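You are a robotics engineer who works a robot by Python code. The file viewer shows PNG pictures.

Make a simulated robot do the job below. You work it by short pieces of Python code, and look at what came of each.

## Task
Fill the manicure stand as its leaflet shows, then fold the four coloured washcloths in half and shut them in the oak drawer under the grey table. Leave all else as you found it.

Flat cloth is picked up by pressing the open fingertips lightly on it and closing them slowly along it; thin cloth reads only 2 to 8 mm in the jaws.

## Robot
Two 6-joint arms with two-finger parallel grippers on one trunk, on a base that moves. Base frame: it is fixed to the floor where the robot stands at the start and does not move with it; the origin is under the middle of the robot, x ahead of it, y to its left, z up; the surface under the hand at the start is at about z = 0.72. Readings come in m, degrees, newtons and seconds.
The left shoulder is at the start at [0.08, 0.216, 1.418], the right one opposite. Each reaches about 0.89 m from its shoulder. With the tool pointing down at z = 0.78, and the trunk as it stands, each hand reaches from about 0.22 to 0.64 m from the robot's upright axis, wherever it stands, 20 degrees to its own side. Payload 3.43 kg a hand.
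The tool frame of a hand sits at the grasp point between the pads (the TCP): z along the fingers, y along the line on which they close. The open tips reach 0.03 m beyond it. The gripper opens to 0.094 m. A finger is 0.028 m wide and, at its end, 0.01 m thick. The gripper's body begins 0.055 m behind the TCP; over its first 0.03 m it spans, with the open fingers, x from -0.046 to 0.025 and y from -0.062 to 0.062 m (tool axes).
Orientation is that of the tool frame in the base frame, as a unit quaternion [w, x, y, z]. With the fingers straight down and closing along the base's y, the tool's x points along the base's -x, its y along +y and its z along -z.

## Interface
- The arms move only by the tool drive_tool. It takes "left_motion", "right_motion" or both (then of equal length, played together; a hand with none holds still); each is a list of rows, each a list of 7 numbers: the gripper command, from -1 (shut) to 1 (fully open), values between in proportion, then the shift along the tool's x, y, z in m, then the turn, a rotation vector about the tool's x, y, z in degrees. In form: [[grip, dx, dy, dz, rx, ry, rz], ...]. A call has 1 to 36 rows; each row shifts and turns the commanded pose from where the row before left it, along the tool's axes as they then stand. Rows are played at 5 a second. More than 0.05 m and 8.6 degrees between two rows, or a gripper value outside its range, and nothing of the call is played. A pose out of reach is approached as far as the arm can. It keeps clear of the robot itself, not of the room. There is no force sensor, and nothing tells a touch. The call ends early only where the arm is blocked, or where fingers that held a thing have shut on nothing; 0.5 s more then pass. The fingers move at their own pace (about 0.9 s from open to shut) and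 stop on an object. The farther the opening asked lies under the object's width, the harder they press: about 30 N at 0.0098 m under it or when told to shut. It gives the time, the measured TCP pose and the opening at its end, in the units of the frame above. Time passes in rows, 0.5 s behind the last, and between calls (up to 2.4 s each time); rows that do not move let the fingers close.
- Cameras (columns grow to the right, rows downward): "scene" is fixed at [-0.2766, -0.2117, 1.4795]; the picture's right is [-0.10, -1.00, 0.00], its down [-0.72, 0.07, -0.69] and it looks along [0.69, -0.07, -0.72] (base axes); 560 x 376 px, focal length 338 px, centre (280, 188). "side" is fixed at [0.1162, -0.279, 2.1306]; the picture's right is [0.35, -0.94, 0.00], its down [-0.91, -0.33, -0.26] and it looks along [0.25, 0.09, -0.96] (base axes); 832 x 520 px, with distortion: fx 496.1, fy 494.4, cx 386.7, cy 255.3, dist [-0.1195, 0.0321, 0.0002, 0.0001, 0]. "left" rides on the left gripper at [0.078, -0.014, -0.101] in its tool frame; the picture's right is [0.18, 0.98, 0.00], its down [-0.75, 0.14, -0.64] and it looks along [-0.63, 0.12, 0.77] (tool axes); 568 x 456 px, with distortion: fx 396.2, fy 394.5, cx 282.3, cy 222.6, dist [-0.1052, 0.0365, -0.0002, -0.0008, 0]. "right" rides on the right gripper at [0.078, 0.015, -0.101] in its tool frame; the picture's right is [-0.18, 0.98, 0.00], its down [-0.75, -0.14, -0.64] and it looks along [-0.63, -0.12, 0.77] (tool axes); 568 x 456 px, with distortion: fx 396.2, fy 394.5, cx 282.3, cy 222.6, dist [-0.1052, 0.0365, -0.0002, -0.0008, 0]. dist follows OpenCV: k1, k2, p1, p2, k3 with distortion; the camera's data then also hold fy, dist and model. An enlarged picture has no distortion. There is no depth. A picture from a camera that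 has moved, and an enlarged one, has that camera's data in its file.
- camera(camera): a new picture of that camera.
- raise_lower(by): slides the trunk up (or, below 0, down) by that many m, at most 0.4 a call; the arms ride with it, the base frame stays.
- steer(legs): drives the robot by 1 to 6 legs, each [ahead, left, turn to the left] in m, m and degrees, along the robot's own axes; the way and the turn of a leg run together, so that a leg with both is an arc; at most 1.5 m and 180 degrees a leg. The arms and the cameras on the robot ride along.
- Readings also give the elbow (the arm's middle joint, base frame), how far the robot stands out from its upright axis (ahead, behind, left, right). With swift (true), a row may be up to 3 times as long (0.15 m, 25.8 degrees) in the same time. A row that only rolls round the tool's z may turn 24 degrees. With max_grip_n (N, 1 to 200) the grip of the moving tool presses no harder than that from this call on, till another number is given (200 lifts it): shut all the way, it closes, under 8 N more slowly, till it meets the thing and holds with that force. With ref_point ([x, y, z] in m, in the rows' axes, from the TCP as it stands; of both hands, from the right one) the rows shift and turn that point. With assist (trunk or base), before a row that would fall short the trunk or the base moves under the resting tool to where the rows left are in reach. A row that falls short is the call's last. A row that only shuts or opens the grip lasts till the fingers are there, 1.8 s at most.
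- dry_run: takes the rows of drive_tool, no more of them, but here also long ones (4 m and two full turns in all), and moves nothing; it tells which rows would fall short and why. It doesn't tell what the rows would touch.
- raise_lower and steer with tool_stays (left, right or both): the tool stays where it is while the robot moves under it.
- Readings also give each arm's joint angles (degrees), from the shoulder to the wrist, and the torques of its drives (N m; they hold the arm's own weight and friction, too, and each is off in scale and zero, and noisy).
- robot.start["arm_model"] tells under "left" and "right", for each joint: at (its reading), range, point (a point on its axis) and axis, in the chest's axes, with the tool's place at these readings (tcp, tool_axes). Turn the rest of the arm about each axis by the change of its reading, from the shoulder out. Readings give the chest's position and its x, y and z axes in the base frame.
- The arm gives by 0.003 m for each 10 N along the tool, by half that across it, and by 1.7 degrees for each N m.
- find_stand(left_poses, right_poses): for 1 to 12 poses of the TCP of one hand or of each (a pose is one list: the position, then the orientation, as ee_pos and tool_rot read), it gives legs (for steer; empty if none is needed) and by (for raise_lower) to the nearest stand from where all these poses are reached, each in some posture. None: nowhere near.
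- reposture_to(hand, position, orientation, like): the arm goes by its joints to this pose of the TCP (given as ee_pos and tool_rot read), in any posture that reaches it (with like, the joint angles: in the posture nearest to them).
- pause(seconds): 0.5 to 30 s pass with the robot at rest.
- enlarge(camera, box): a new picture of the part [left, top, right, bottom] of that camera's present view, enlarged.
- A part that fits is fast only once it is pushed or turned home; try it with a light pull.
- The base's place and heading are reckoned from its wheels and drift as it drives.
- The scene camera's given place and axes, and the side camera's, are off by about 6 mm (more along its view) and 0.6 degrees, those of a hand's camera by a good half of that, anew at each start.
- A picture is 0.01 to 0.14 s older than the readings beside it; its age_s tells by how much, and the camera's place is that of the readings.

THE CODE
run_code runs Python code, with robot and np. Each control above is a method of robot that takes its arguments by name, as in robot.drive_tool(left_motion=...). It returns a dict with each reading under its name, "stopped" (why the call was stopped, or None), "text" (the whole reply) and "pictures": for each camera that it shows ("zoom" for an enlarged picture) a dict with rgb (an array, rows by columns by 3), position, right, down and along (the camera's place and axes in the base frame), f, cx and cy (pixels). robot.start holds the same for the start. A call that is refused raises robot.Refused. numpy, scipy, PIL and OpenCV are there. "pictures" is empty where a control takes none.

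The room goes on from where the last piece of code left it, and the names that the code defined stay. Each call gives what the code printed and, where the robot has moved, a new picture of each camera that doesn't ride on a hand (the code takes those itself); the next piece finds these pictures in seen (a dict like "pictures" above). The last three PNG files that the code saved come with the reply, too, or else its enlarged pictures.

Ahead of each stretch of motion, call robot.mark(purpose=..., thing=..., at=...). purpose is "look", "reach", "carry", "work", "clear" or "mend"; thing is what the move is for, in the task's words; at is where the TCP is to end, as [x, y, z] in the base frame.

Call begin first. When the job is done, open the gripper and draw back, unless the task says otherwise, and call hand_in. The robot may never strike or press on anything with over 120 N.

Request:
begin()

```text
The code runs in /workdir/runs/start0.
t: 0.0
left_ee_pos: [0.4352, 0.1523, 0.9322]
left_tool_rot: [0.001, 0.0, 1.0, 0.0]
left_grip_width: 0.0938
left_joint angles: [-10.1, 2.2, 0.0, 109.1, 0.0, -111.1, 10.2]
left_joint torques: [-0.1, 8.62, 0.04, 6.58, 0.0, -0.01, 0.03]
left_elbow: [0.13, 0.207, 1.057]
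right_ee_pos: [0.5981, -0.2486, 0.9346]
right_tool_rot: [0.0, 0.0, 1.0, -0.001]
right_grip_width: 0.0938
right_joint angles: [3.6, 27.5, 0.0, 74.0, -0.1, -101.4, -3.6]
right_joint torques: [0.39, 15.9, 0.03, 8.25, 0.03, 0.03, 0.06]
right_elbow: [0.28, -0.228, 1.113]
trunk travel left (down, up): [-0.749, 0.091]
robot x, y, heading: [0.004, -0.0008, 0.1]
stands out: [0.64, 0.4, 0.36, 0.36]
chest position: [0.0003, 0.0, 1.4175]
chest axes: [[1.0, 0.0, -0.0002], [0.0, 1.0, 0.0], [0.0002, 0.0, 1.0]]
at 0 s; pictures: scene, side
```

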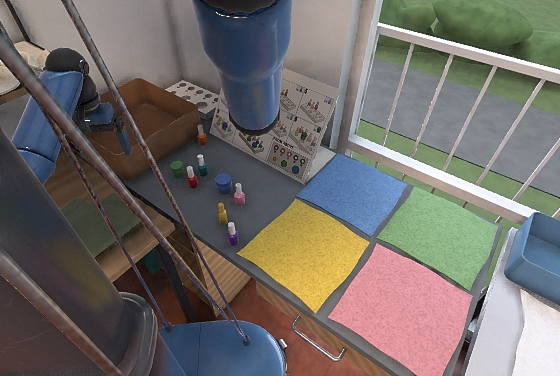

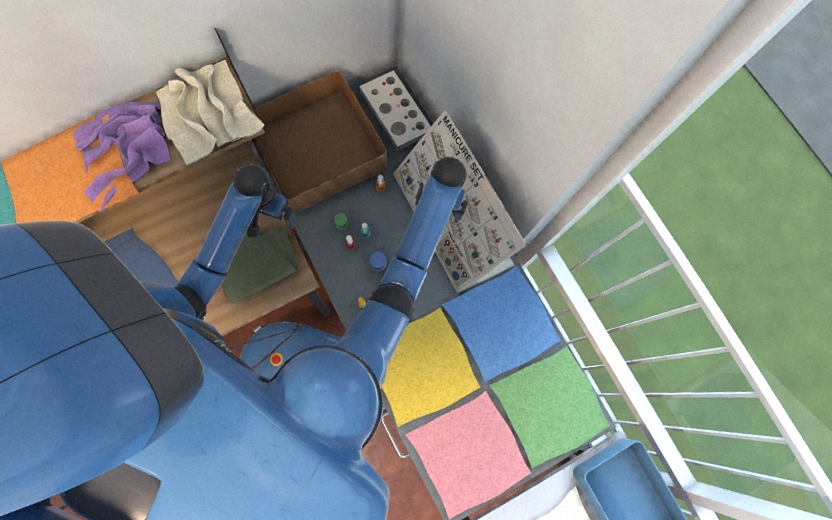

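```python
import json
from PIL import Image
print({k:(v if k not in('pictures','text') else '...') for k,v in robot.start.items()})
for c in ['scene','side']:
    p=robot.start['pictures'][c]
    print(c,{k:v for k,v in p.items() if k!='rgb'})
def save(p,name): Image.fromarray(np.asarray(p['rgb']).astype(np.uint8)).save(name)
r=robot.enlarge(camera='scene',box=[195,55,345,195]); save(r['pictures']['zoom'],'a.png')
r=robot.enlarge(camera='side',box=[380,100,540,300]); save(r['pictures']['zoom'],'b.png')
r=robot.camera(camera='right'); save(r['pictures']['right'],'c.png')
print({k:v for k,v in r['pictures']['right'].items() if k!='rgb'})
```

```text
{'stopped': None, 'text': '...', 't': 0.0, 'left_ee_pos': [0.4352, 0.1523, 0.9322], 'left_tool_rot': [0.001, 0.0, 1.0, 0.0], 'left_grip_width': 0.0938, 'left_joint angles': [-10.1, 2.2, 0.0, 109.1, 0.0, -111.1, 10.2], 'left_joint torques': [-0.1, 8.62, 0.04, 6.58, 0.0, -0.01, 0.03], 'left_elbow': [0.13, 0.207, 1.057], 'right_ee_pos': [0.5981, -0.2486, 0.9346], 'right_tool_rot': [0.0, 0.0, 1.0, -0.001], 'right_grip_width': 0.0938, 'right_joint angles': [3.6, 27.5, 0.0, 74.0, -0.1, -101.4, -3.6], 'right_joint torques': [0.39, 15.9, 0.03, 8.25, 0.03, 0.03, 0.06], 'right_elbow': [0.28, -0.228, 1.113], 'trunk travel left (down, up)': [-0.749, 0.091], 'robot x, y, heading': [0.004, -0.0008, 0.1], 'stands out': [0.64, 0.4, 0.36, 0.36], 'chest position': [0.0003, 0.0, 1.4175], 'chest axes': [[1.0, 0.0, -0.0002], [0.0, 1.0, 0.0], [0.0002, 0.0, 1.0]], 'pictures': '...', 'arm_model': {'left': {'at': [-10.1, 2.18, 0.0, 109.07, 0.01, -111.13, 10.16], 'range': [[-107.0, 107.0], [-66.0, 124.0], [0.0, 0.0], [2.0, 147.0], [-164.0, 164.0], [-115.0, 115.0], [-172.0, 172.0]], 'point': [[0.0796, 0.2157, 0.1021], [0.0797, 0.2157, 0.0002], [0.0838,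 0.2149, -0.1084], [0.1297, 0.2067, -0.3605], [0.2362, 0.1878, -0.3582], [0.4343, 0.1525, -0.2799], [0.4345, 0.1524, -0.3499]], 'axis': [[-0.0002, 0.0, 1.0], [-0.1755, -0.9845, 0.0], [0.0, 0.0, 0.0], [-0.1755, -0.9845, 0.0], [-0.9175, 0.1635, -0.3626], [-0.1755, -0.9845, 0.0002], [-0.0023, 0.0006, 1.0]], 'slides': [False, False, False, False, False, False, False], 'tcp': [0.4348, 0.1523, -0.4849], 'tool_axes': [[-1.0, -0.0008, -0.0023], [-0.0008, 1.0, -0.0006], [0.0023, -0.0006, -1.0]]}, 'right': {'at': [3.62, 27.49, 0.0, 73.95, -0.07, -101.38, -3.61], 'range': [[-107.0, 107.0], [-66.0, 124.0], [0.0, 0.0], [2.0, 147.0], [-164.0, 164.0], [-115.0, 115.0], [-172.0, 172.0]], 'point': [[0.0796, -0.2156, 0.1021], [0.0797, -0.2156, 0.0002], [0.1298, -0.2188, -0.0962], [0.2795, -0.2282, -0.3042], [0.3862, -0.235, -0.3203], [0.5974, -0.2483, -0.2774], [0.5975, -0.2484, -0.3474]], 'axis': [[0.0002, 0.0, -1.0], [-0.0631, -0.998, 0.0], [0.0, 0.0, 0.0], [-0.0631, -0.998, 0.0], [0.9781, -0.0618, 0.1986], [-0.0633, -0.998, 0.0012], [0.0012, -0.0013, -1.0]], 'slides': [False, False, False, False, False, False, False], 'tcp': [0.5976, -0.2486, -0.4824], 'tool_axes': [[-1.0, 0.0003, -0.0012], [0.0003, 1.0, -0.0013], [0.0012, -0.0013, -1.0]]}}}
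scene {'position': array([-0.2766, -0.2117,  1.4795]), 'right': array([-0.0965, -0.9953,  0.    ]), 'down': array([-0.7215,  0.0699, -0.6889]), 'along': array([ 0.6856, -0.0665, -0.7249]), 'f': 337.9, 'cx': 280.0, 'cy': 188.0, 'age_s': 0.067}
side {'position': array([ 0.1162, -0.279 ,  2.1306]), 'right': array([ 0.3451, -0.9386,  0.    ]), 'down': array([-0.9054, -0.3329, -0.2636]), 'along': array([ 0.2474,  0.091 , -0.9646]), 'f': 496.1, 'cx': 386.7, 'cy': 255.3, 'fy': 494.4, 'dist': array([-1.195e-01,  3.210e-02,  2.000e-04,  1.000e-04,  0.000e+00]), 'model': 'radial', 'age_s': 0.078}
{'position': array([ 0.5213, -0.2337,  1.035 ]), 'right': array([ 0.1845,  0.9829, -0.0016]), 'down': array([ 0.7531, -0.1403,  0.6428]), 'along': array([ 0.6315, -0.1198, -0.766 ]), 'f': 396.2, 'cx': 282.3, 'cy': 222.6, 'fy': 394.5, 'dist': array([-0.1052,  0.0365, -0.0002, -0.0008,  0.    ]), 'model': 'radial', 'age_s': 0.019}
at 0 s; pictures: a.png, b.png, c.png
```

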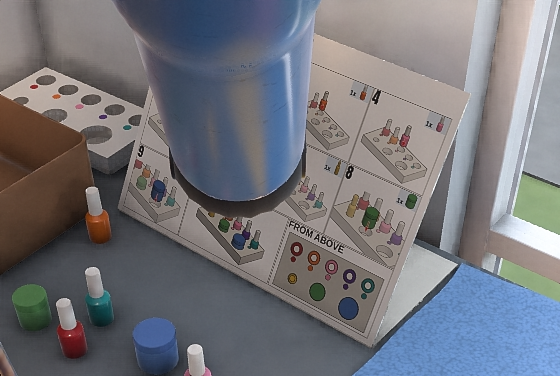

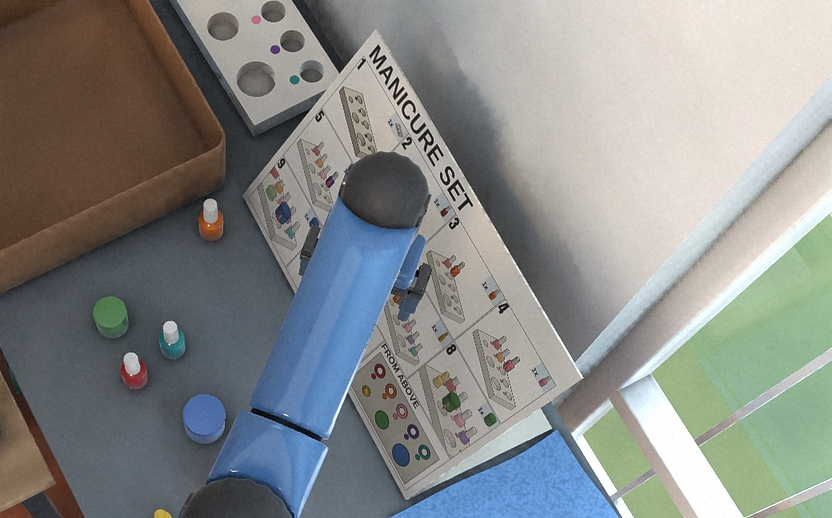

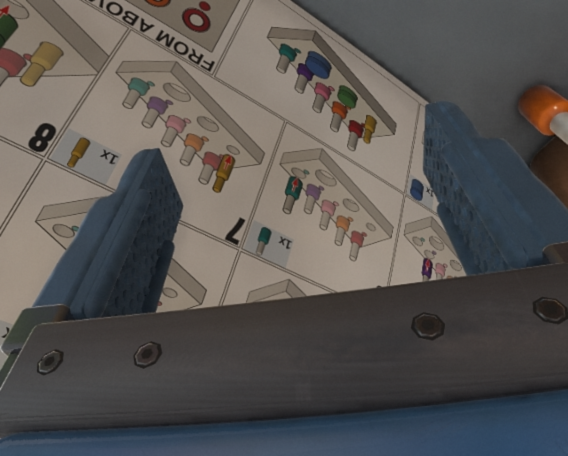

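```python
r=robot.enlarge(camera='scene',box=[250,105,335,185]); save(r['pictures']['zoom'],'a.png')
r=robot.enlarge(camera='side',box=[345,60,445,160]); save(r['pictures']['zoom'],'b.png')
r=robot.camera(camera='left'); save(r['pictures']['left'],'c.png')
```

```text
at 0 s; pictures: a.png, b.png, c.png
```

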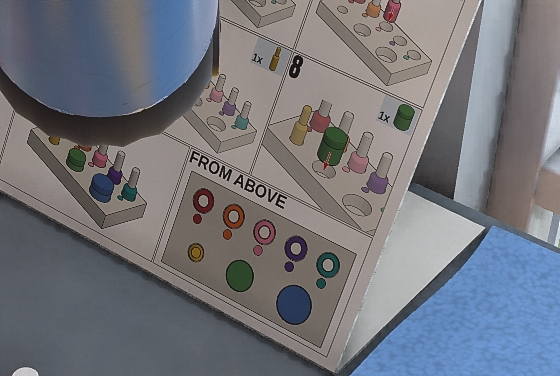

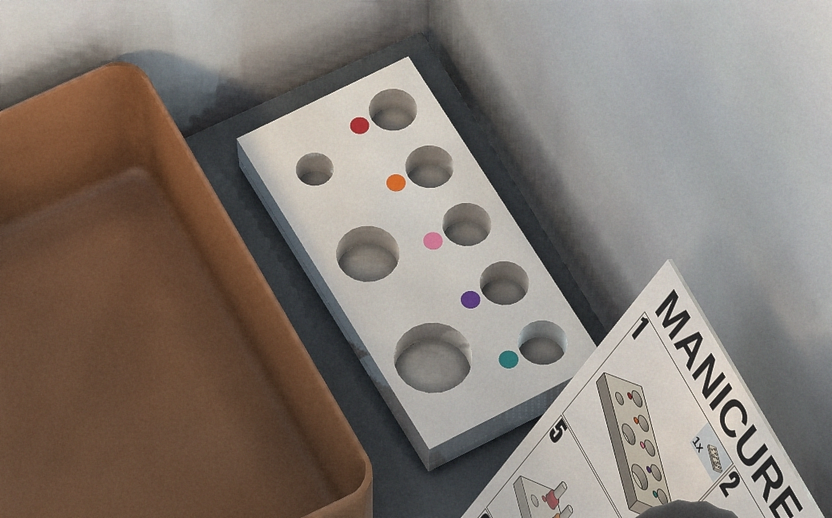

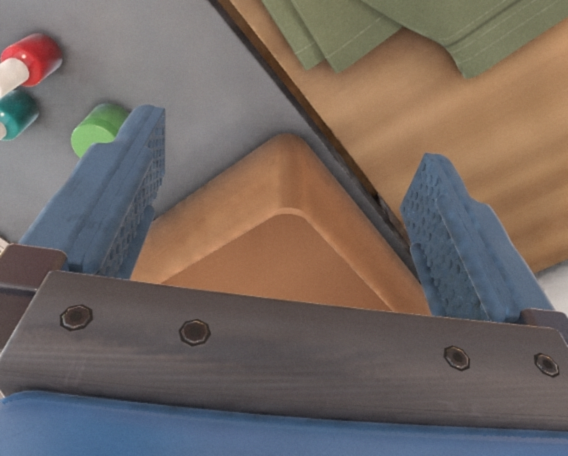

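```python
r=robot.enlarge(camera='side',box=[388,105,488,205]); save(r['pictures']['zoom'],'a.png')
r=robot.enlarge(camera='side',box=[430,180,530,295]); save(r['pictures']['zoom'],'b.png')
r=robot.enlarge(camera='scene',box=[150,115,270,255]); save(r['pictures']['zoom'],'c.png')
```

```text
at 0 s; pictures: a.png, b.png, c.png
```

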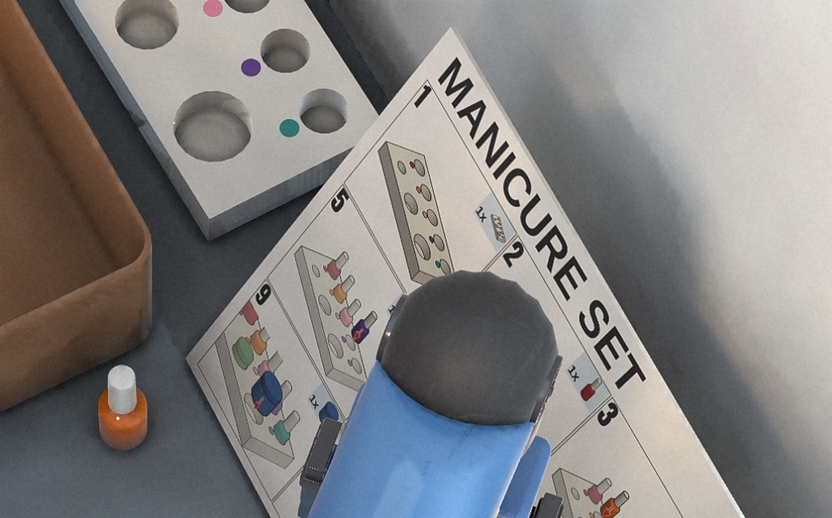

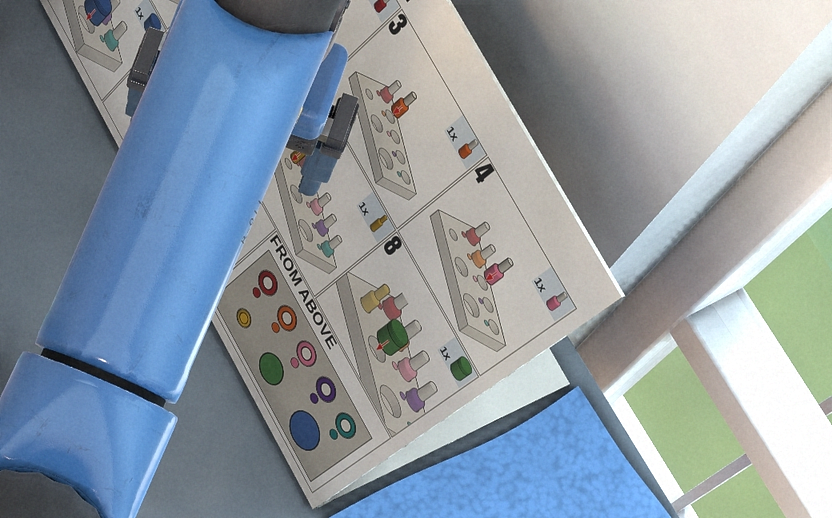

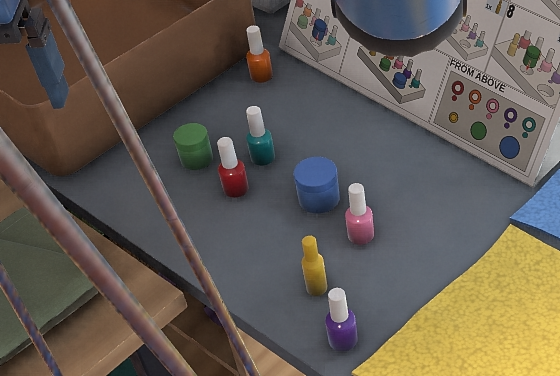

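```python
import cv2
from scipy.spatial.transform import Rotation as Rot
np.set_printoptions(precision=4,suppress=True,linewidth=160)
def ray(p,u,v):
    fx=p['f'];fy=p.get('fy',fx)
    if p.get('dist') is not None and np.any(np.asarray(p['dist'])!=0):
        K=np.array([[fx,0,p['cx']],[0,fy,p['cy']],[0,0,1.]])
        x,y=cv2.undistortPointsIter(np.array([[[u,v]]],float),K,np.asarray(p['dist'],float),None,None,(3,50,1e-9))[0,0]
    else: x,y=(u-p['cx'])/fx,(v-p['cy'])/fy
    d=np.asarray(p['along'])+x*np.asarray(p['right'])+y*np.asarray(p['down'])
    return np.asarray(p['position'],float),d/np.linalg.norm(d)
def onz(p,u,v,z):
    o,d=ray(p,u,v); return o+d*(z-o[2])/d[2]
def proj(p,X):
    X=np.atleast_2d(X)-np.asarray(p['position'])
    z=X@p['along'];x=X@p['right']/z;y=X@p['down']/z
    fx=p['f'];fy=p.get('fy',fx)
    if p.get('dist') is not None:
        k1,k2,p1,p2,k3=p['dist'];r2=x*x+y*y;g=1+k1*r2+k2*r2*r2+k3*r2**3
        x,y=x*g+2*p1*x*y+p2*(r2+2*x*x),y*g+p1*(r2+2*y*y)+2*p2*x*y
    return np.stack([p['cx']+fx*x,p['cy']+fy*y],1).squeeze()
def tri(*obs):
    A=np.zeros((3,3));b=np.zeros(3);R=[]
    for p,u,v in obs:
        o,d=ray(p,u,v);M=np.eye(3)-np.outer(d,d);A+=M;b+=M@o;R.append((M,o))
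    X=np.linalg.solve(A,b)
    return X,[round(float(np.linalg.norm(M@(X-o))),4) for M,o in R]
def zoom(c,box,name=None):
    p=robot.enlarge(camera=c,box=[int(round(b)) for b in box])['pictures']['zoom']
    if name: save(p,name)
    return p
def cam(c,name=None):
    p=robot.camera(camera=c)['pictures'][c]
    if name: save(p,name)
    return p
S0=robot.start['pictures']['scene'];D0=robot.start['pictures']['side']
def ortho(p,z,x0,x1,y0,y1,res=0.0015):
    xs=np.arange(x1,x0,-res);ys=np.arange(y1,y0,-res)
    X,Y=np.meshgrid(xs,ys,indexing='ij')
    uv=proj(p,np.stack([X.ravel(),Y.ravel(),np.full(X.size,z)],1)).reshape(X.shape+(2,)).astype(np.float32)
    im=cv2.remap(np.asarray(p['rgb']).astype(np.uint8),uv[...,0],uv[...,1],cv2.INTER_LINEAR)
    for x in np.arange(np.ceil(x0*10)/10,x1,0.1):
        r=int((x1-x)/res);cv2.line(im,(0,r),(8,r),(255,0,0),1);cv2.putText(im,'%.1f'%x,(10,r+4),0,0.4,(255,0,0),1)
    for y in np.arange(np.ceil(y0*10)/10,y1,0.1):
        c=int((y1-y)/res);cv2.line(im,(c,0),(c,8),(255,0,0),1);cv2.putText(im,'%.1f'%y,(c-12,20),0,0.4,(255,0,0),1)
    return im
Image.fromarray(ortho(D0,0.72,-0.3,1.1,-1.2,0.8,0.002)).save('a.png')
zs=zoom('scene',[150,70,290,260],'b.png'); zd=zoom('side',[290,160,420,330],'c.png')
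print({k:v for k,v in zs.items() if k!='rgb'},zs['rgb'].shape)
```

```text
{'position': array([-0.2766, -0.2117,  1.4795]), 'right': array([-0.0965, -0.9953,  0.    ]), 'down': array([-0.7215,  0.0699, -0.6889]), 'along': array([ 0.6856, -0.0665, -0.7249]), 'f': 668.7, 'cx': 398.7, 'cy': 233.5, 'age_s': 0.067} (376, 560, 3)
at 0 s; pictures: a.png, b.png, c.png
```

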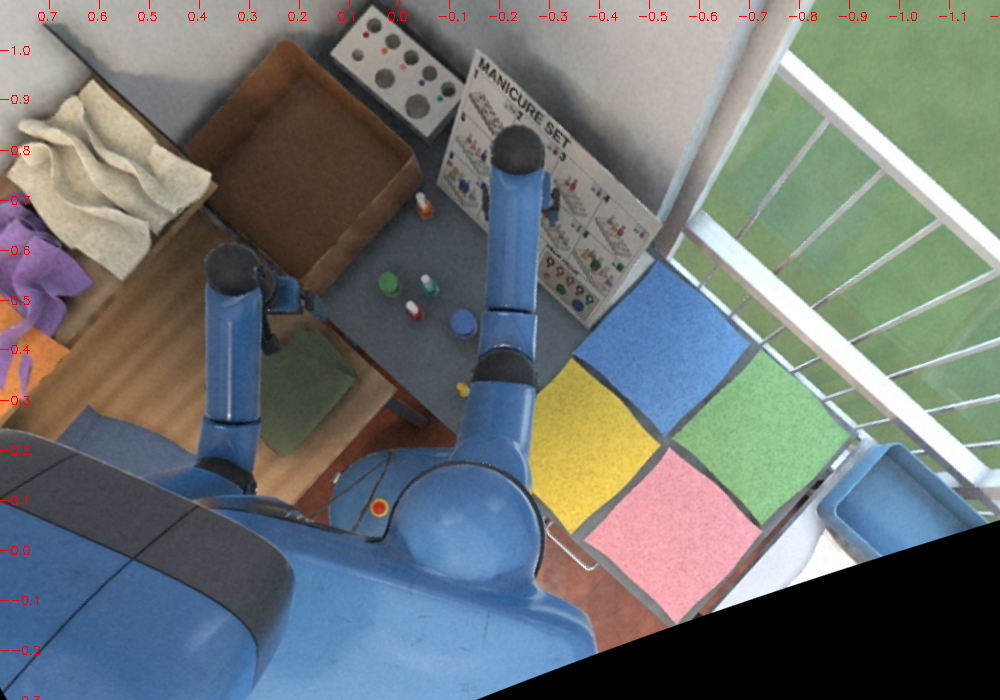

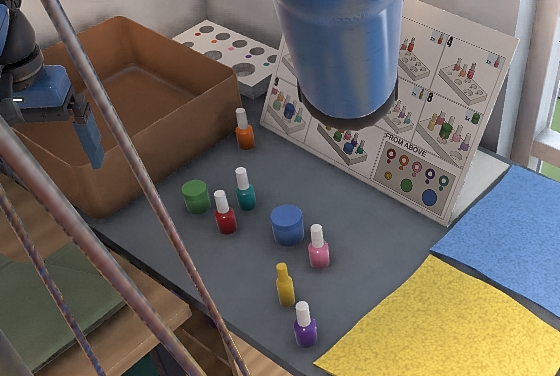

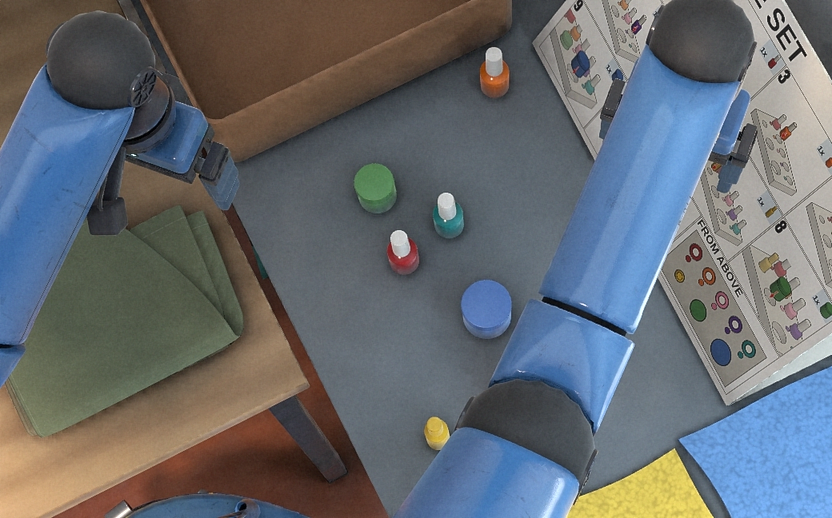

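```python
z1=zoom('scene',[80,180,340,376],'a.png'); z2=zoom('scene',[230,250,400,376],'b.png'); z3=zoom('side',[200,230,460,480],'c.png')
```

```text
at 0 s; pictures: a.png, b.png, c.png
```

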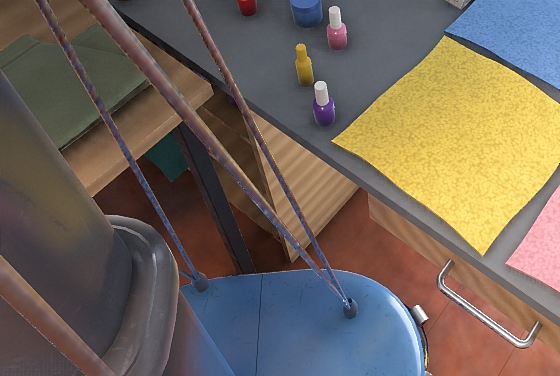

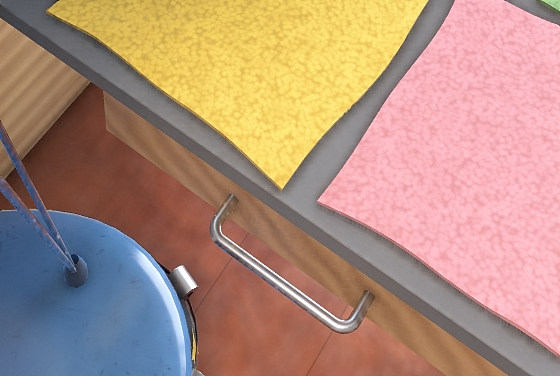

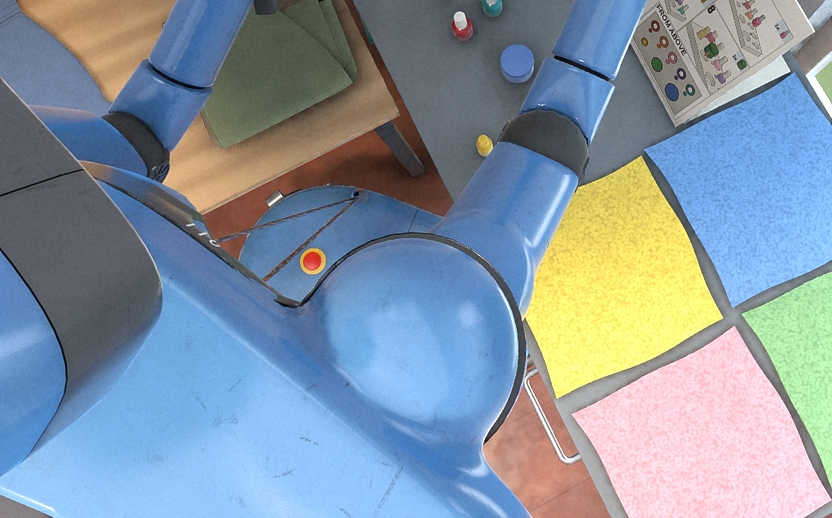

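```python
def T(n,a,b):
    X,e=tri(a,b);print(n,X,e);return X
T('orange cap',(zs,241,111),(zd,494,53))
T('teal cap',(zs,241,171),(zd,446,199))
T('red cap',(zs,221,194),(zd,399,237))
T('green top',(zs,194,188),(zd,375,182))
T('blue top',(zs,287,216),(zd,487,303))
T('yellow top',(zs,282,265),(zd,432,423))
T('blue corner',(zs,430,250),(zd,679,439))
T('yel corner',(zs,430,255),(zd,674,450))
T('leaflet br',(zs,447,226),(zd,727,405))
T('leaflet bl',(zs,260,122),(zd,533,40))
T('yel near corner',(z2,282,190),(z3,560,397))
T('pink near corner',(z2,318,203),(z3,572,413))
T('handle L',(z2,214,233),(z3,527,385))
T('handle R',(z2,346,329),(z3,566,461))
T('handle L root',(z2,233,198),(z3,536,370))
T('anchor',(z1,202,283),(z3,356,194))
T('bench corner',(z1,212,84),(z3,399,111))
T('bench foot',(z1,246,274),(z3,418,175))
print('table front edge')
for p,u,v in [(z1,108,0),(z1,330,160),(z2,0,5),(z2,555,375),(zd,229,210),(zd,386,515),(z3,455,199),(z3,608,517)]:
    print(onz(p,u,v,0.72))
```

```text
orange cap [ 0.673  -0.0456  0.8025] [0.0094, 0.0094]
teal cap [ 0.5185 -0.0552  0.802 ] [0.0092, 0.0092]
red cap [ 0.4681 -0.0285  0.8032] [0.0083, 0.0083]
green top [0.5193 0.0208 0.7731] [0.0103, 0.0103]
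blue top [ 0.4453 -0.1229  0.7708] [0.0093, 0.0093]
yellow top [ 0.3149 -0.1215  0.8089] [0.0075, 0.0075]
blue corner [ 0.3955 -0.3349  0.7262] [0.0102, 0.0102]
yel corner [ 0.3835 -0.3335  0.7284] [0.0104, 0.0104]
leaflet br [ 0.4423 -0.3676  0.7273] [0.01, 0.01]
leaflet bl [ 0.7276 -0.0659  0.7372] [0.0102, 0.0102]
yel near corner [ 0.037  -0.3352  0.7189] [0.0109, 0.0109]
pink near corner [ 0.0236 -0.3588  0.7209] [0.0093, 0.0093]
handle L [ 0.0322 -0.2861  0.6599] [0.0134, 0.0134]
handle R [-0.0441 -0.3766  0.6408] [0.01, 0.01]
handle L root [ 0.0553 -0.2976  0.6704] [0.0067, 0.0067]
anchor [0.2131 0.1165 0.3026] [0.0079, 0.0079]
bench corner [0.322  0.0146 0.7327] [0.0089, 0.0089]
bench foot [0.3002 0.065  0.1212] [0.0218, 0.0218]
table front edge
[0.5253 0.2193 0.72  ]
[ 0.1876 -0.1438  0.72  ]
[ 0.2267 -0.1051  0.72  ]
[-0.1061 -0.4875  0.72  ]
[0.4588 0.1469 0.72  ]
[ 0.2319 -0.1098  0.72  ]
[ 0.2342 -0.115   0.72  ]
[-0.0838 -0.4555  0.72  ]
at 0 s; pictures: none, as the robot has not moved
```

```python
sS=zoom('scene',[160,72,230,119],'a.png'); dS=zoom('side',[335,62,465,152],'b.png'); 
L0=cam('left');R0=cam('right')
lz=zoom('left',[0,0,200,180],'c.png')
print(sS['f'],dS['f'],lz['f'])
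```

```text
2703.1 2735.2 915.6
at 0 s; pictures: a.png, b.png, c.png
```

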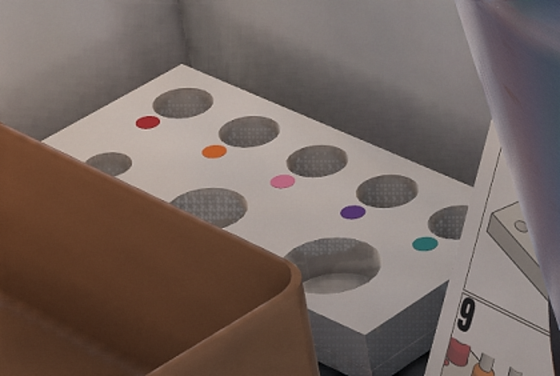

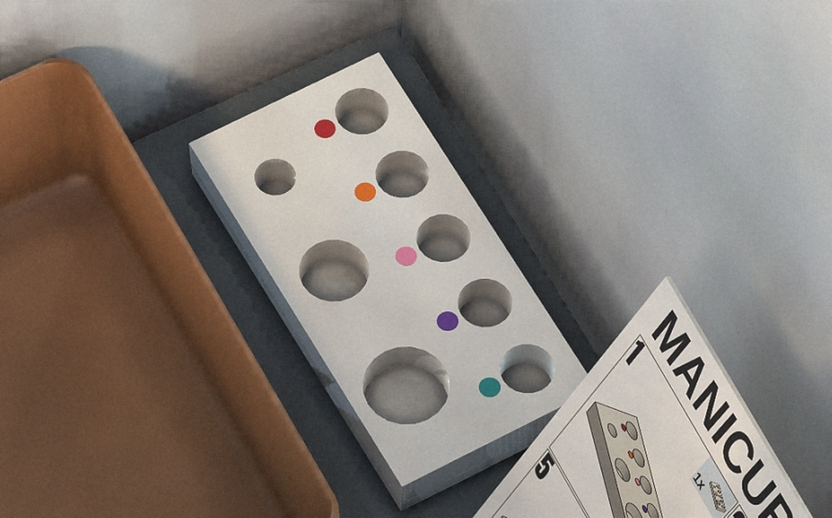

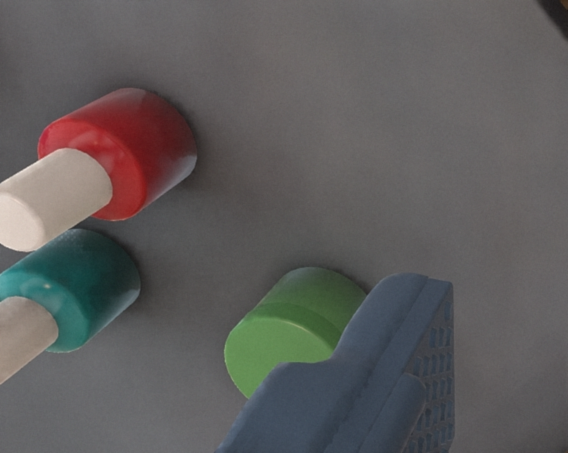

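```python
sB=zoom('scene',[160,120,260,200],'a.png'); dB=zoom('side',[320,165,410,280],'b.png'); sB2=zoom('scene',[195,170,295,255],'c.png')
print(sB['f'],dB['f'],sB2['f'])
```

```text
1588.1 2217.5 1494.6
at 0 s; pictures: a.png, b.png, c.png
```

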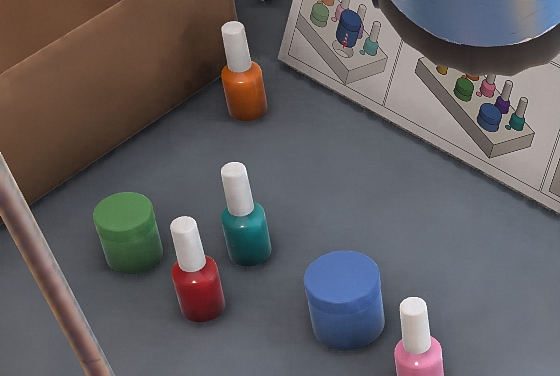

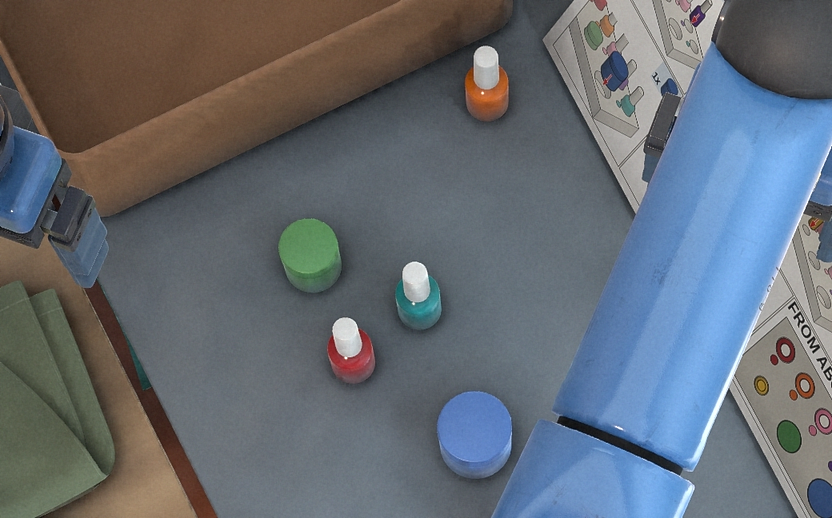

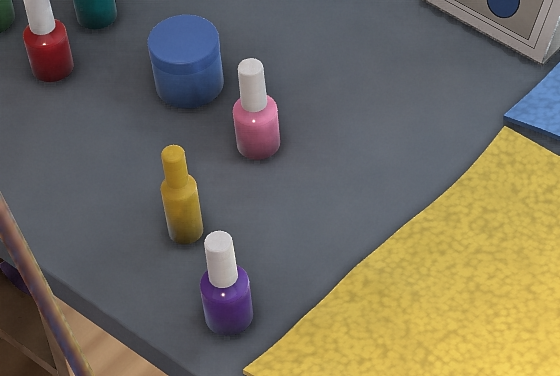

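```python
sC=zoom('scene',[230,140,520,376],'a.png'); dC=zoom('side',[370,255,640,520],'b.png'); sL=zoom('scene',[260,135,320,185],'c.png')
```

```text
at 0 s; pictures: a.png, b.png, c.png
```

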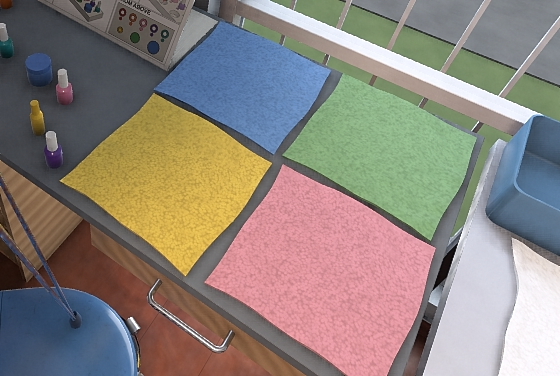

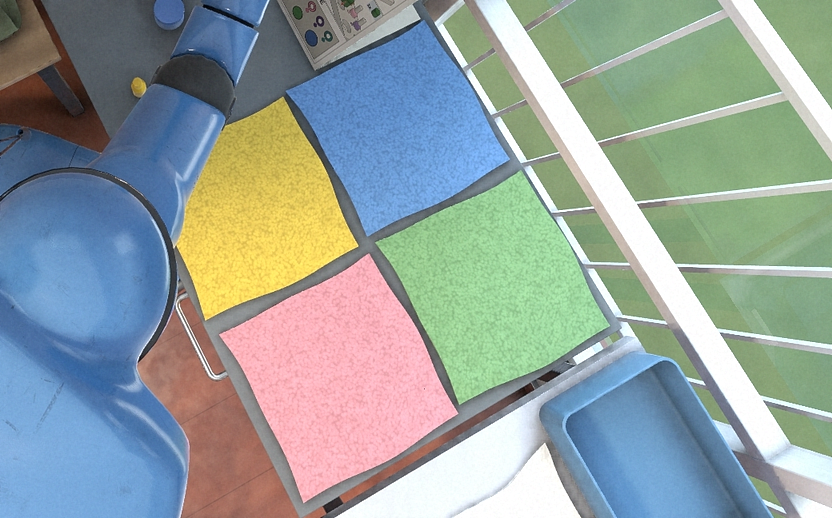

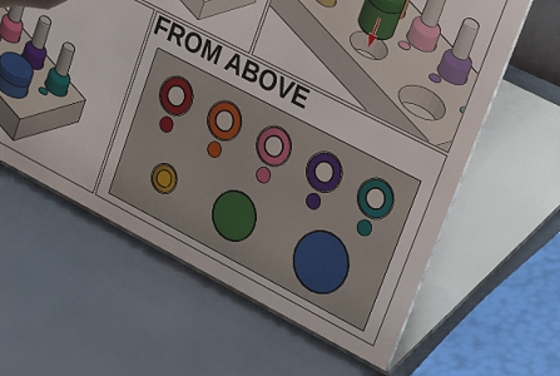

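```python
dL=zoom('side',[430,230,490,295],'a.png'); rL=zoom('right',[90,0,440,200],'b.png'); sG=zoom('scene',[60,70,160,170],'c.png')
```

```text
at 0 s; pictures: a.png, b.png, c.png
```

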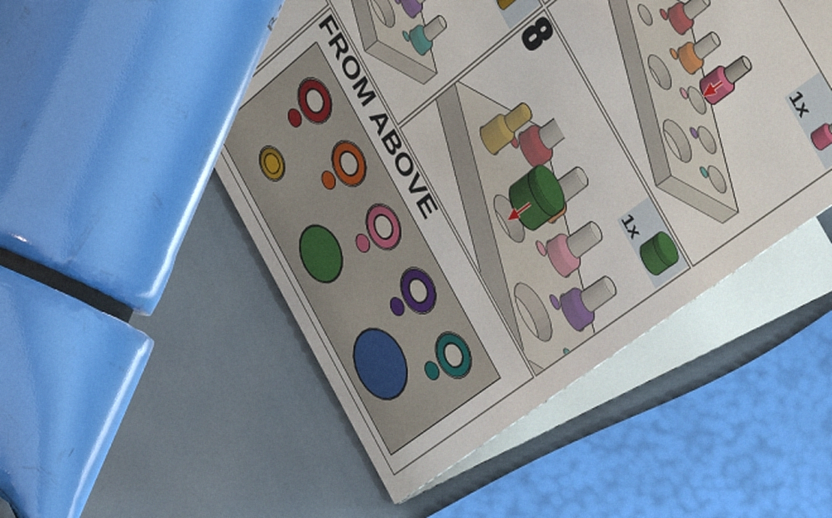

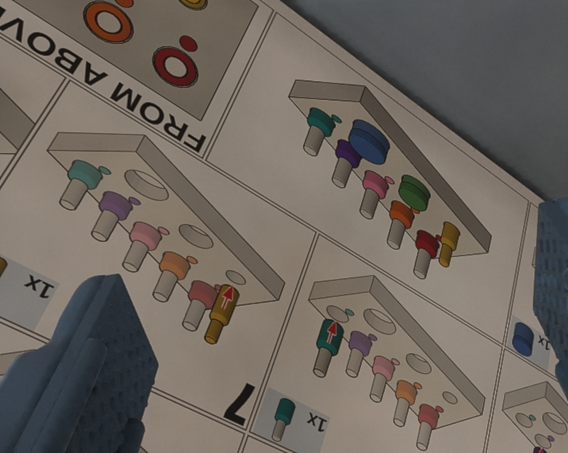

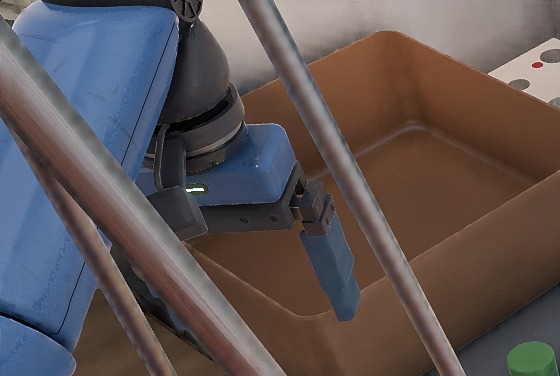

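```python
from scipy.optimize import least_squares
CAMS=['scene','side','left','right']
CORR={c:np.zeros(6) for c in CAMS}
def cor(p,c,x=None):
    x=CORR[c] if x is None else x
    M=np.stack([p['right'],p['down'],p['along']],1)
    U,_,Vt=np.linalg.svd(M);M=U@Vt
    M2=M@Rot.from_rotvec(x[3:]).as_matrix()
    q=dict(p);q['position']=np.asarray(p['position'])+M@x[:3];q['right'],q['down'],q['along']=M2.T
    return q
OBS=[]
def ob(name,*L):
    for c,p,u,v in L: OBS.append((name,c,p,u,v))
s,d='scene','side'
ob('dot_red',(s,sS,148,122),(d,dS,325,128.5))
ob('dot_orange',(s,sS,214.5,151.5),(d,dS,365,191.5))
ob('dot_pink',(s,sS,282.5,181.5),(d,dS,406,256))
ob('dot_purple',(s,sS,353,212),(d,dS,447.5,321))
ob('dot_teal',(s,sS,425,243.5),(d,dS,489.5,387))
ob('st_FL',(s,sS,182,64),(d,dS,379.5,53))
ob('st_NR',(s,sS,366,337),(d,dS,402,485))
ob('cap_orange',(s,sB,233,27),(d,dB,486,55))
ob('cap_teal',(s,sB,233.5,169.5),(d,dB,414.5,272))
ob('cap_red',(s,sB,183.5,224),(d,dB,345,328),('left',lz,12,221))
ob('top_green',(s,sB,124.5,212),(d,dB,309,246),('left',lz,282,361))
ob('top_blue',(s,sB,343,277),(d,dB,474.5,427))
ob('lf_red',(s,sL,176,95),(d,dL,314.5,100.5),('right',rL,175.5,66))
ob('lf_orange',(s,sL,224,120),(d,dL,349,163),('right',rL,108,21))
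ob('lf_reddot',(s,sL,166.5,124.5),(d,dL,295,117.5),('right',rL,189,44))
ob('lf_corner',(s,sL,157,47),(d,dL,318,42),('right',rL,201,120))
ob('lf_blue',(s,sL,321,261.5),(d,dL,380,363.5))
ob('lf_bl',(s,sB,278,59),(d,dB,543,40))
ob('c_blue_NL',(s,sC,153,88),(d,dC,286,91))
ob('c_blue_FL',(s,sC,220,21),(d,dC,422,20))
ob('c_blue_FR',(s,sC,331,70),(d,dC,510,160))
ob('c_blue_NR',(s,sC,277,152),(d,dC,367,237))
ob('c_green_FL',(s,sC,342,73),(d,dC,522,170))
ob('c_green_NL',(s,sC,283,155),(d,dC,375,241))
ob('c_green_NR',(s,sC,432,239),(d,dC,460,404))
ob('c_green_FR',(s,sC,477,135),(d,dC,609,326))
ob('c_pink_FL',(s,sC,283,165),(d,dC,369,253))
ob('c_pink_FR',(s,sC,435,247),(d,dC,458,412))
ob('c_pink_NL',(s,sC,206,281),(d,dC,219,334))
ob('c_yel_NR',(s,sC,187,275),(d,dC,206,320))
ob('c_yel_FR',(s,sC,272,163),(d,dC,359,246))
ob('c_yel_FL',(s,sC,154,95),(d,dC,283,97))
ob('ftip',(s,sG,347,317),(d,dB,90,277))
FIX={'ftip':(np.array([0.4352,0.1523-0.052,0.9022]),0.003)}
GROUPS=[(lambda n:n.startswith('c_'),0.001),(lambda n:n.startswith('dot_') or n.startswith('st_'),0.0003),(lambda n:n.startswith('cap_'),0.0005)]
PTS={}
def BA(verbose=True):
    names=sorted({o[0] for o in OBS});ix={n:i for i,n in enumerate(names)}
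    P0=[]
    for n in names:
        L=[(cor(p,c),u,v) for m,c,p,u,v in OBS if m==n]
        P0.append(tri(*L)[0] if len(L)>1 else FIX[n][0])
    x0=np.r_[np.concatenate([CORR[c] for c in CAMS]),np.ravel(P0)]
    def res(x):
        C={c:x[6*i:6*i+6] for i,c in enumerate(CAMS)};P=x[24:].reshape(-1,3);r=[];cache={}
        for n,c,p,u,v in OBS:
            if id(p) not in cache: cache[id(p)]=cor(p,c,C[c])
            q=cache[id(p)]
            dist=np.linalg.norm(P[ix[n]]-q['position'])
            sig=np.hypot(1.0,0.0004*q['f']/dist)
            r+=list((proj(q,P[ix[n]])-[u,v])/sig)
        for c in CAMS:
            k=1 if c in('scene','side') else 0.55
            r+=list(C[c]/(k*np.array([.004,.004,.007,.007,.007,.007])))
        for n,(X,sg) in FIX.items():
            if n in ix: r+=list((P[ix[n]]-X)/sg)
        for g,sg in GROUPS:
            z=np.array([P[ix[n],2] for n in names if g(n)])
            if len(z): r+=list((z-z.mean())/sg)
        return np.array(r)
    so=least_squares(res,x0,x_scale=0.01,loss='soft_l1',f_scale=2)
    for i,c in enumerate(CAMS): CORR[c]=so.x[6*i:6*i+6]
    for n in names: PTS[n]=so.x[24:].reshape(-1,3)[ix[n]]
    r=res(so.x)[:2*len(OBS)].reshape(-1,2)
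    if verbose:
        for c in CAMS: print(c,CORR[c][:3]*1000,np.degrees(CORR[c][3:]))
        print('rms',r.std(),'worst',[(OBS[i][0],OBS[i][1],r[i].round(1)) for i in np.argsort(-np.abs(r).max(1))[:5]])
BA()
TH=np.radians(-42)
def uv(X): 
    X=np.asarray(X);return np.array([X[0]*np.cos(TH)+X[1]*np.sin(TH),-X[0]*np.sin(TH)+X[1]*np.cos(TH),*X[2:]])
def xy(u,v,*z): return np.array([u*np.cos(TH)-v*np.sin(TH),u*np.sin(TH)+v*np.cos(TH),*z])
for n in PTS: print(n,PTS[n],uv(PTS[n]))
```

```text
scene [ 2.6873 -3.0271  2.8383] [-0.1173  0.6575 -0.0819]
side [-0.7598 -2.2106  2.1994] [ 0.2825 -0.0323  0.058 ]
left [ 0.3387  1.2356 -0.1611] [-0.1557 -0.0162  0.0331]
right [-0.9088  0.1323  1.9197] [-0.0203 -0.0293 -0.01  ]
rms 0.5121944361022686 worst [('c_blue_NR', 'scene', array([-1.7,  1.4])), ('c_blue_NR', 'side', array([ 1.7, -0.1])), ('st_NR', 'scene', array([-0.6, -1.7])), ('ftip', 'scene', array([ 1.4, -0.2])), ('c_green_FL', 'scene', array([ 1.3, -0.5]))]
c_blue_FL [ 0.5862 -0.5087  0.7217] [0.776  0.0141 0.7217]
c_blue_FR [ 0.4197 -0.6962  0.7217] [ 0.7778 -0.2365  0.7217]
c_blue_NL [ 0.4035 -0.3399  0.7219] [0.5273 0.0174 0.7219]
c_blue_NR [ 0.2356 -0.527   0.7221] [ 0.5277 -0.234   0.7221]
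c_green_FL [ 0.4111 -0.7167  0.7216] [ 0.7851 -0.2576  0.7216]
c_green_FR [ 0.2369 -0.8939  0.722 ] [ 0.7742 -0.5058  0.722 ]
c_green_NL [ 0.2324 -0.5385  0.7216] [ 0.533  -0.2447  0.7216]
c_green_NR [ 0.0589 -0.7181  0.7218] [ 0.5242 -0.4943  0.7218]
c_pink_FL [ 0.2128 -0.5341  0.7216] [ 0.5155 -0.2545  0.7216]
c_pink_FR [ 0.0471 -0.7176  0.7216] [ 0.5152 -0.5018  0.7216]
c_pink_NL [ 0.0293 -0.3632  0.7219] [ 0.2648 -0.2503  0.7219]
c_yel_FL [ 0.3911 -0.339   0.7215] [0.5175 0.0097 0.7215]
c_yel_FR [ 0.2178 -0.5168  0.7216] [ 0.5076 -0.2384  0.7216]
c_yel_NR [ 0.0408 -0.3383  0.7218] [ 0.2567 -0.2241  0.7218]
cap_orange [ 0.6857 -0.0492  0.7937] [0.5424 0.4223 0.7937]
cap_red [ 0.4802 -0.0305  0.7937] [0.3773 0.2986 0.7937]
cap_teal [ 0.5295 -0.0585  0.7937] [0.4326 0.3108 0.7937]
dot_orange [0.9903 0.0284 0.7492] [0.717  0.6838 0.7492]
dot_pink [ 0.9587 -0.0079  0.7492] [0.7178 0.6356 0.7492]
dot_purple [ 0.9274 -0.0444  0.7492] [0.7188 0.5876 0.7492]
dot_red [1.0218 0.0646 0.7493] [0.7161 0.7318 0.7493]
dot_teal [ 0.8959 -0.0806  0.7492] [0.7197 0.5396 0.7492]
ftip [0.4285 0.102  0.9007] [0.2502 0.3625 0.9007]
lf_bl [ 0.7401 -0.0695  0.7224] [0.5965 0.4436 0.7224]
lf_blue [ 0.4905 -0.35    0.7467] [0.5987 0.0681 0.7467]
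lf_corner [ 0.5837 -0.2899  0.7906] [0.6277 0.1751 0.7906]
lf_orange [ 0.548  -0.3151  0.7784] [0.6181 0.1325 0.7784]
lf_red [ 0.5665 -0.2962  0.7779] [0.6192 0.159  0.7779]
lf_reddot [ 0.5623 -0.2917  0.7653] [0.613  0.1595 0.7653]
st_FL [1.0804 0.0525 0.7493] [0.7678 0.762  0.7493]
st_NR [ 0.8206 -0.0554  0.7491] [0.6469 0.508  0.7491]
top_blue [ 0.4546 -0.1266  0.7627] [0.4226 0.2101 0.7627]
top_green [0.5329 0.0187 0.7584] [0.3835 0.3705 0.7584]
at 0 s; pictures: none, as the robot has not moved
```

```python
def circ(p,c,pts,z):
    q=cor(p,c);P=np.array([onz(q,u,v,z)[:2] for u,v in pts])
    A=np.c_[2*P,np.ones(len(P))];b=(P**2).sum(1);k=np.linalg.lstsq(A,b,rcond=None)[0]
    return k[:2],2*np.sqrt(k[2]+k[0]**2+k[1]**2)
def box4(cx,cy,rx,ry): return [(cx-rx,cy),(cx+rx,cy),(cx,cy-ry),(cx,cy+ry)]
HOLE={}
for n,b in dict(red=(361.5,111,26.5,23),orange=(402,174,26.5,23),pink=(443,238,26.5,23.5),purple=(484.5,302.5,27,24),teal=(526,368.5,26,24),yellow=(275,177,21,18.5),green=(334.5,270,34.5,30.5),blue=(406.5,385,43.5,38.5)).items():
    c,dd=circ(dS,'side',box4(*b),0.7492);HOLE[n]=c;print(n,c,uv(c),round(dd,4),np.linalg.norm(c))
q=cor(dB,'side')
for n,w,X in [('polish',46,PTS['cap_teal']-[0,0,.045]),('cap',25,PTS['cap_teal']),('green',61,PTS['top_green']),('blue',75,PTS['top_blue'])]:
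    print(n,w/q['f']*((X-q['position'])@q['along']))
q=cor(sB2,'scene')
ITEM={n:PTS['cap_'+n][:2].copy() for n in['red','orange','teal']}
ITEM['green']=PTS['top_green'][:2].copy();ITEM['blue']=PTS['top_blue'][:2].copy()
ITEM['pink']=onz(q,250.5,67,0.7937)[:2];ITEM['purple']=onz(q,218,241,0.7937)[:2]
Y,e=tri((q,173.5,152),(cor(zd,'side'),432,423));print('yellow',Y,e);ITEM['yellow']=Y[:2]
for n in ITEM: print(n,ITEM[n],uv(ITEM[n]))
print('yellow w',36/q['f']*((Y-[0,0,.04]-q['position'])@q['along']),23/q['f']*((Y-q['position'])@q['along']))
def quat(M): x=Rot.from_matrix(M).as_quat();return [x[3],x[0],x[1],x[2]]
def mat(qq): return Rot.from_quat([qq[1],qq[2],qq[3],qq[0]]).as_matrix()
RD=np.diag([-1.,1,-1])
def Rz(a): return Rot.from_euler('z',a,degrees=True).as_matrix()
def Ry(a): return Rot.from_euler('y',a,degrees=True).as_matrix()
def Rx(a): return Rot.from_euler('x',a,degrees=True).as_matrix()
for t in [0,20,35,50]:
    M=Ry(-t)@RD
    r=robot.find_stand(left_poses=[[*HOLE['red'],0.79,*quat(M)]])
    print(t,r['text'])
# tub rim
qs=cor(sG,'scene');qd=cor(D0,'side')
print('tub far-left',tri((qs,385,31),(cor(dS,'side'),62,59)))
print('tub far-right',tri((cor(sS,'scene'),298,270),(cor(dS,'side'),333,505)))
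```

```text
red [1.0399 0.0488] [0.7401 0.7321] 0.0309 1.0410550270632628
orange [1.0085 0.0125] [0.7411 0.6841] 0.0305 1.008585322979956
pink [ 0.977  -0.0238] [0.742  0.6361] 0.0305 0.9773258724471462
purple [ 0.9458 -0.06  ] [0.743  0.5883] 0.0308 0.9477057355878661
teal [ 0.9141 -0.096 ] [0.7435 0.5403] 0.0299 0.9191427185248794
yellow [0.9814 0.0807] [0.6753 0.7167] 0.0244 0.9847230516077388
green [0.9361 0.0275] [0.6773 0.6468] 0.0395 0.9365434102535781
blue [ 0.8811 -0.0361] [0.6789 0.5628] 0.0489 0.8818599934013891
polish 0.030153358373262707
cap 0.015898975691783033
green 0.0399480957755408
blue 0.04785555003598609
yellow [ 0.3252 -0.1242  0.7963] [0.0013, 0.0013]
red [ 0.4802 -0.0305] [0.3773 0.2986]
orange [ 0.6857 -0.0492] [0.5424 0.4223]
teal [ 0.5295 -0.0585] [0.4326 0.3108]
green [0.5329 0.0187] [0.3835 0.3705]
blue [ 0.4546 -0.1266] [0.4226 0.2101]
pink [ 0.3943 -0.1727] [0.4086 0.1355]
purple [ 0.2575 -0.1515] [0.2928 0.0597]
yellow [ 0.3252 -0.1242] [0.3248 0.1253]
yellow w 0.02231775008288182 0.013811521085504555
0 legs: None
by: None
20 legs: None
by: None
35 legs: None
by: None
50 legs: None
by: None
tub far-left (array([0.9608, 0.1949, 0.8293]), [0.0014, 0.0014])
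tub far-right (array([ 0.7595, -0.0388,  0.8246]), [0.0019, 0.0019])
at 0 s; pictures: scene, side
```

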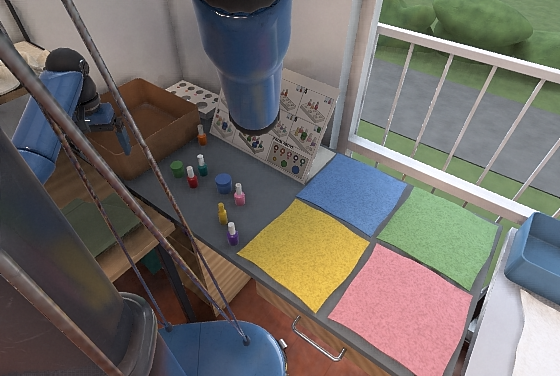

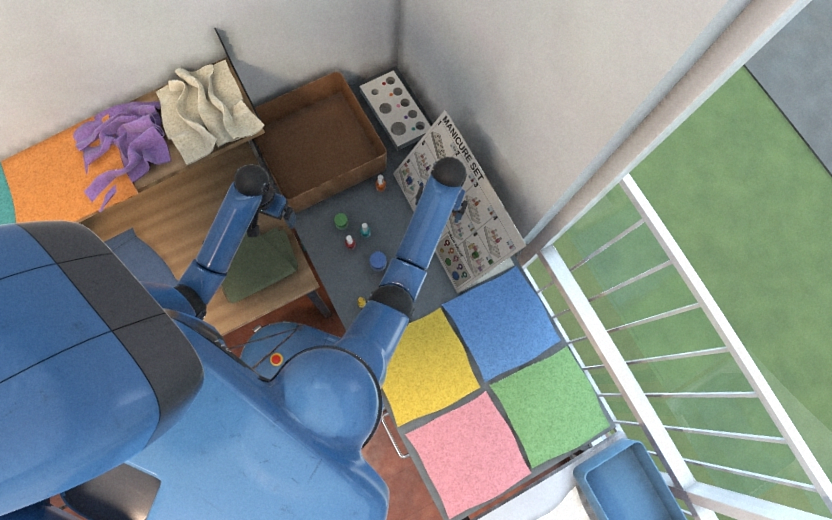

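```python
import time
t0=time.time()
for x in [0.6,0.7,0.8,0.85,0.9,0.95]:
    r=robot.find_stand(left_poses=[[x,0.0,0.80,*quat(RD)]]); print('L',x,r['legs'],r['by'])
    r=robot.find_stand(right_poses=[[x,0.0,0.80,*quat(RD)]]); print('R',x,r['legs'],r['by'])
print(time.time()-t0)
for t in [35,50,65,80,90]:
  for roll in [0,90,150]:
    M=Ry(-t)@RD@Rz(roll)
    r=robot.find_stand(left_poses=[[*HOLE['red'],0.80,*quat(M)]])
    print(t,roll,r['legs'],r['by'])
print(time.time()-t0)
```

```text
L 0.6 [[0.0, 0.0, -15.0]] -0.2
R 0.6 [[0.0, 0.0, 15.0]] -0.2
L 0.7 [[0.0, -0.075, 0.0], [0.0, 0.0, -30.0]] -0.2
R 0.7 [[0.0, -0.075, 0.0], [0.0, 0.0, 60.0]] -0.2
L 0.8 [[0.0, 0.0, -60.0]] -0.2
R 0.8 [[0.0, 0.0, 60.0]] -0.2
L 0.85 [[0.0, 0.0, -60.0]] -0.3
R 0.85 [[0.0, 0.0, 60.0]] -0.3
L 0.9 None None
R 0.9 None None
L 0.95 None None
R 0.95 None None
2.303415536880493
35 0 None None
35 90 None None
35 150 None None
50 0 None None
50 90 None None
50 150 None None
65 0 [[0.0, 0.0, -60.0]] -0.5
65 90 [[0.0, 0.0, -60.0]] -0.5
65 150 [[0.0, 0.0, -60.0]] -0.5
80 0 [[0.0, 0.0, -60.0]] -0.5
80 90 [[0.0, 0.0, -60.0]] -0.5
80 150 [[0.0, 0.0, -60.0]] -0.5
90 0 [[0.0, 0.0, -60.0]] -0.6
90 90 [[0.0, 0.0, -60.0]] -0.6
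90 150 [[0.0, 0.0, -60.0]] -0.6
5.123943567276001
at 0 s; pictures: scene, side
```

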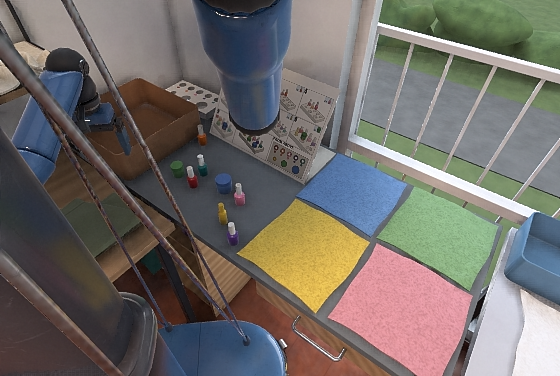

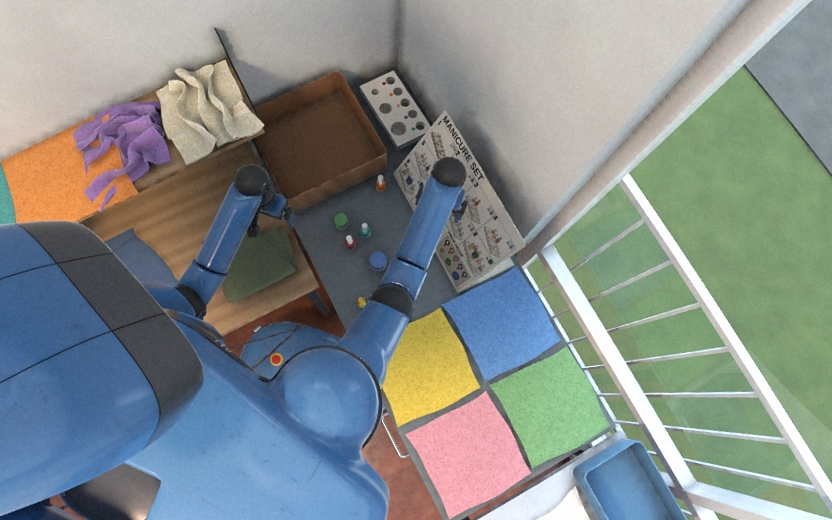

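```python
hL=zoom('side',[225,155,315,250],'a.png'); hR=zoom('side',[400,150,490,240],'b.png'); hS=zoom('scene',[30,40,150,165],'c.png')
```

```text
at 0 s; pictures: a.png, b.png, c.png
```

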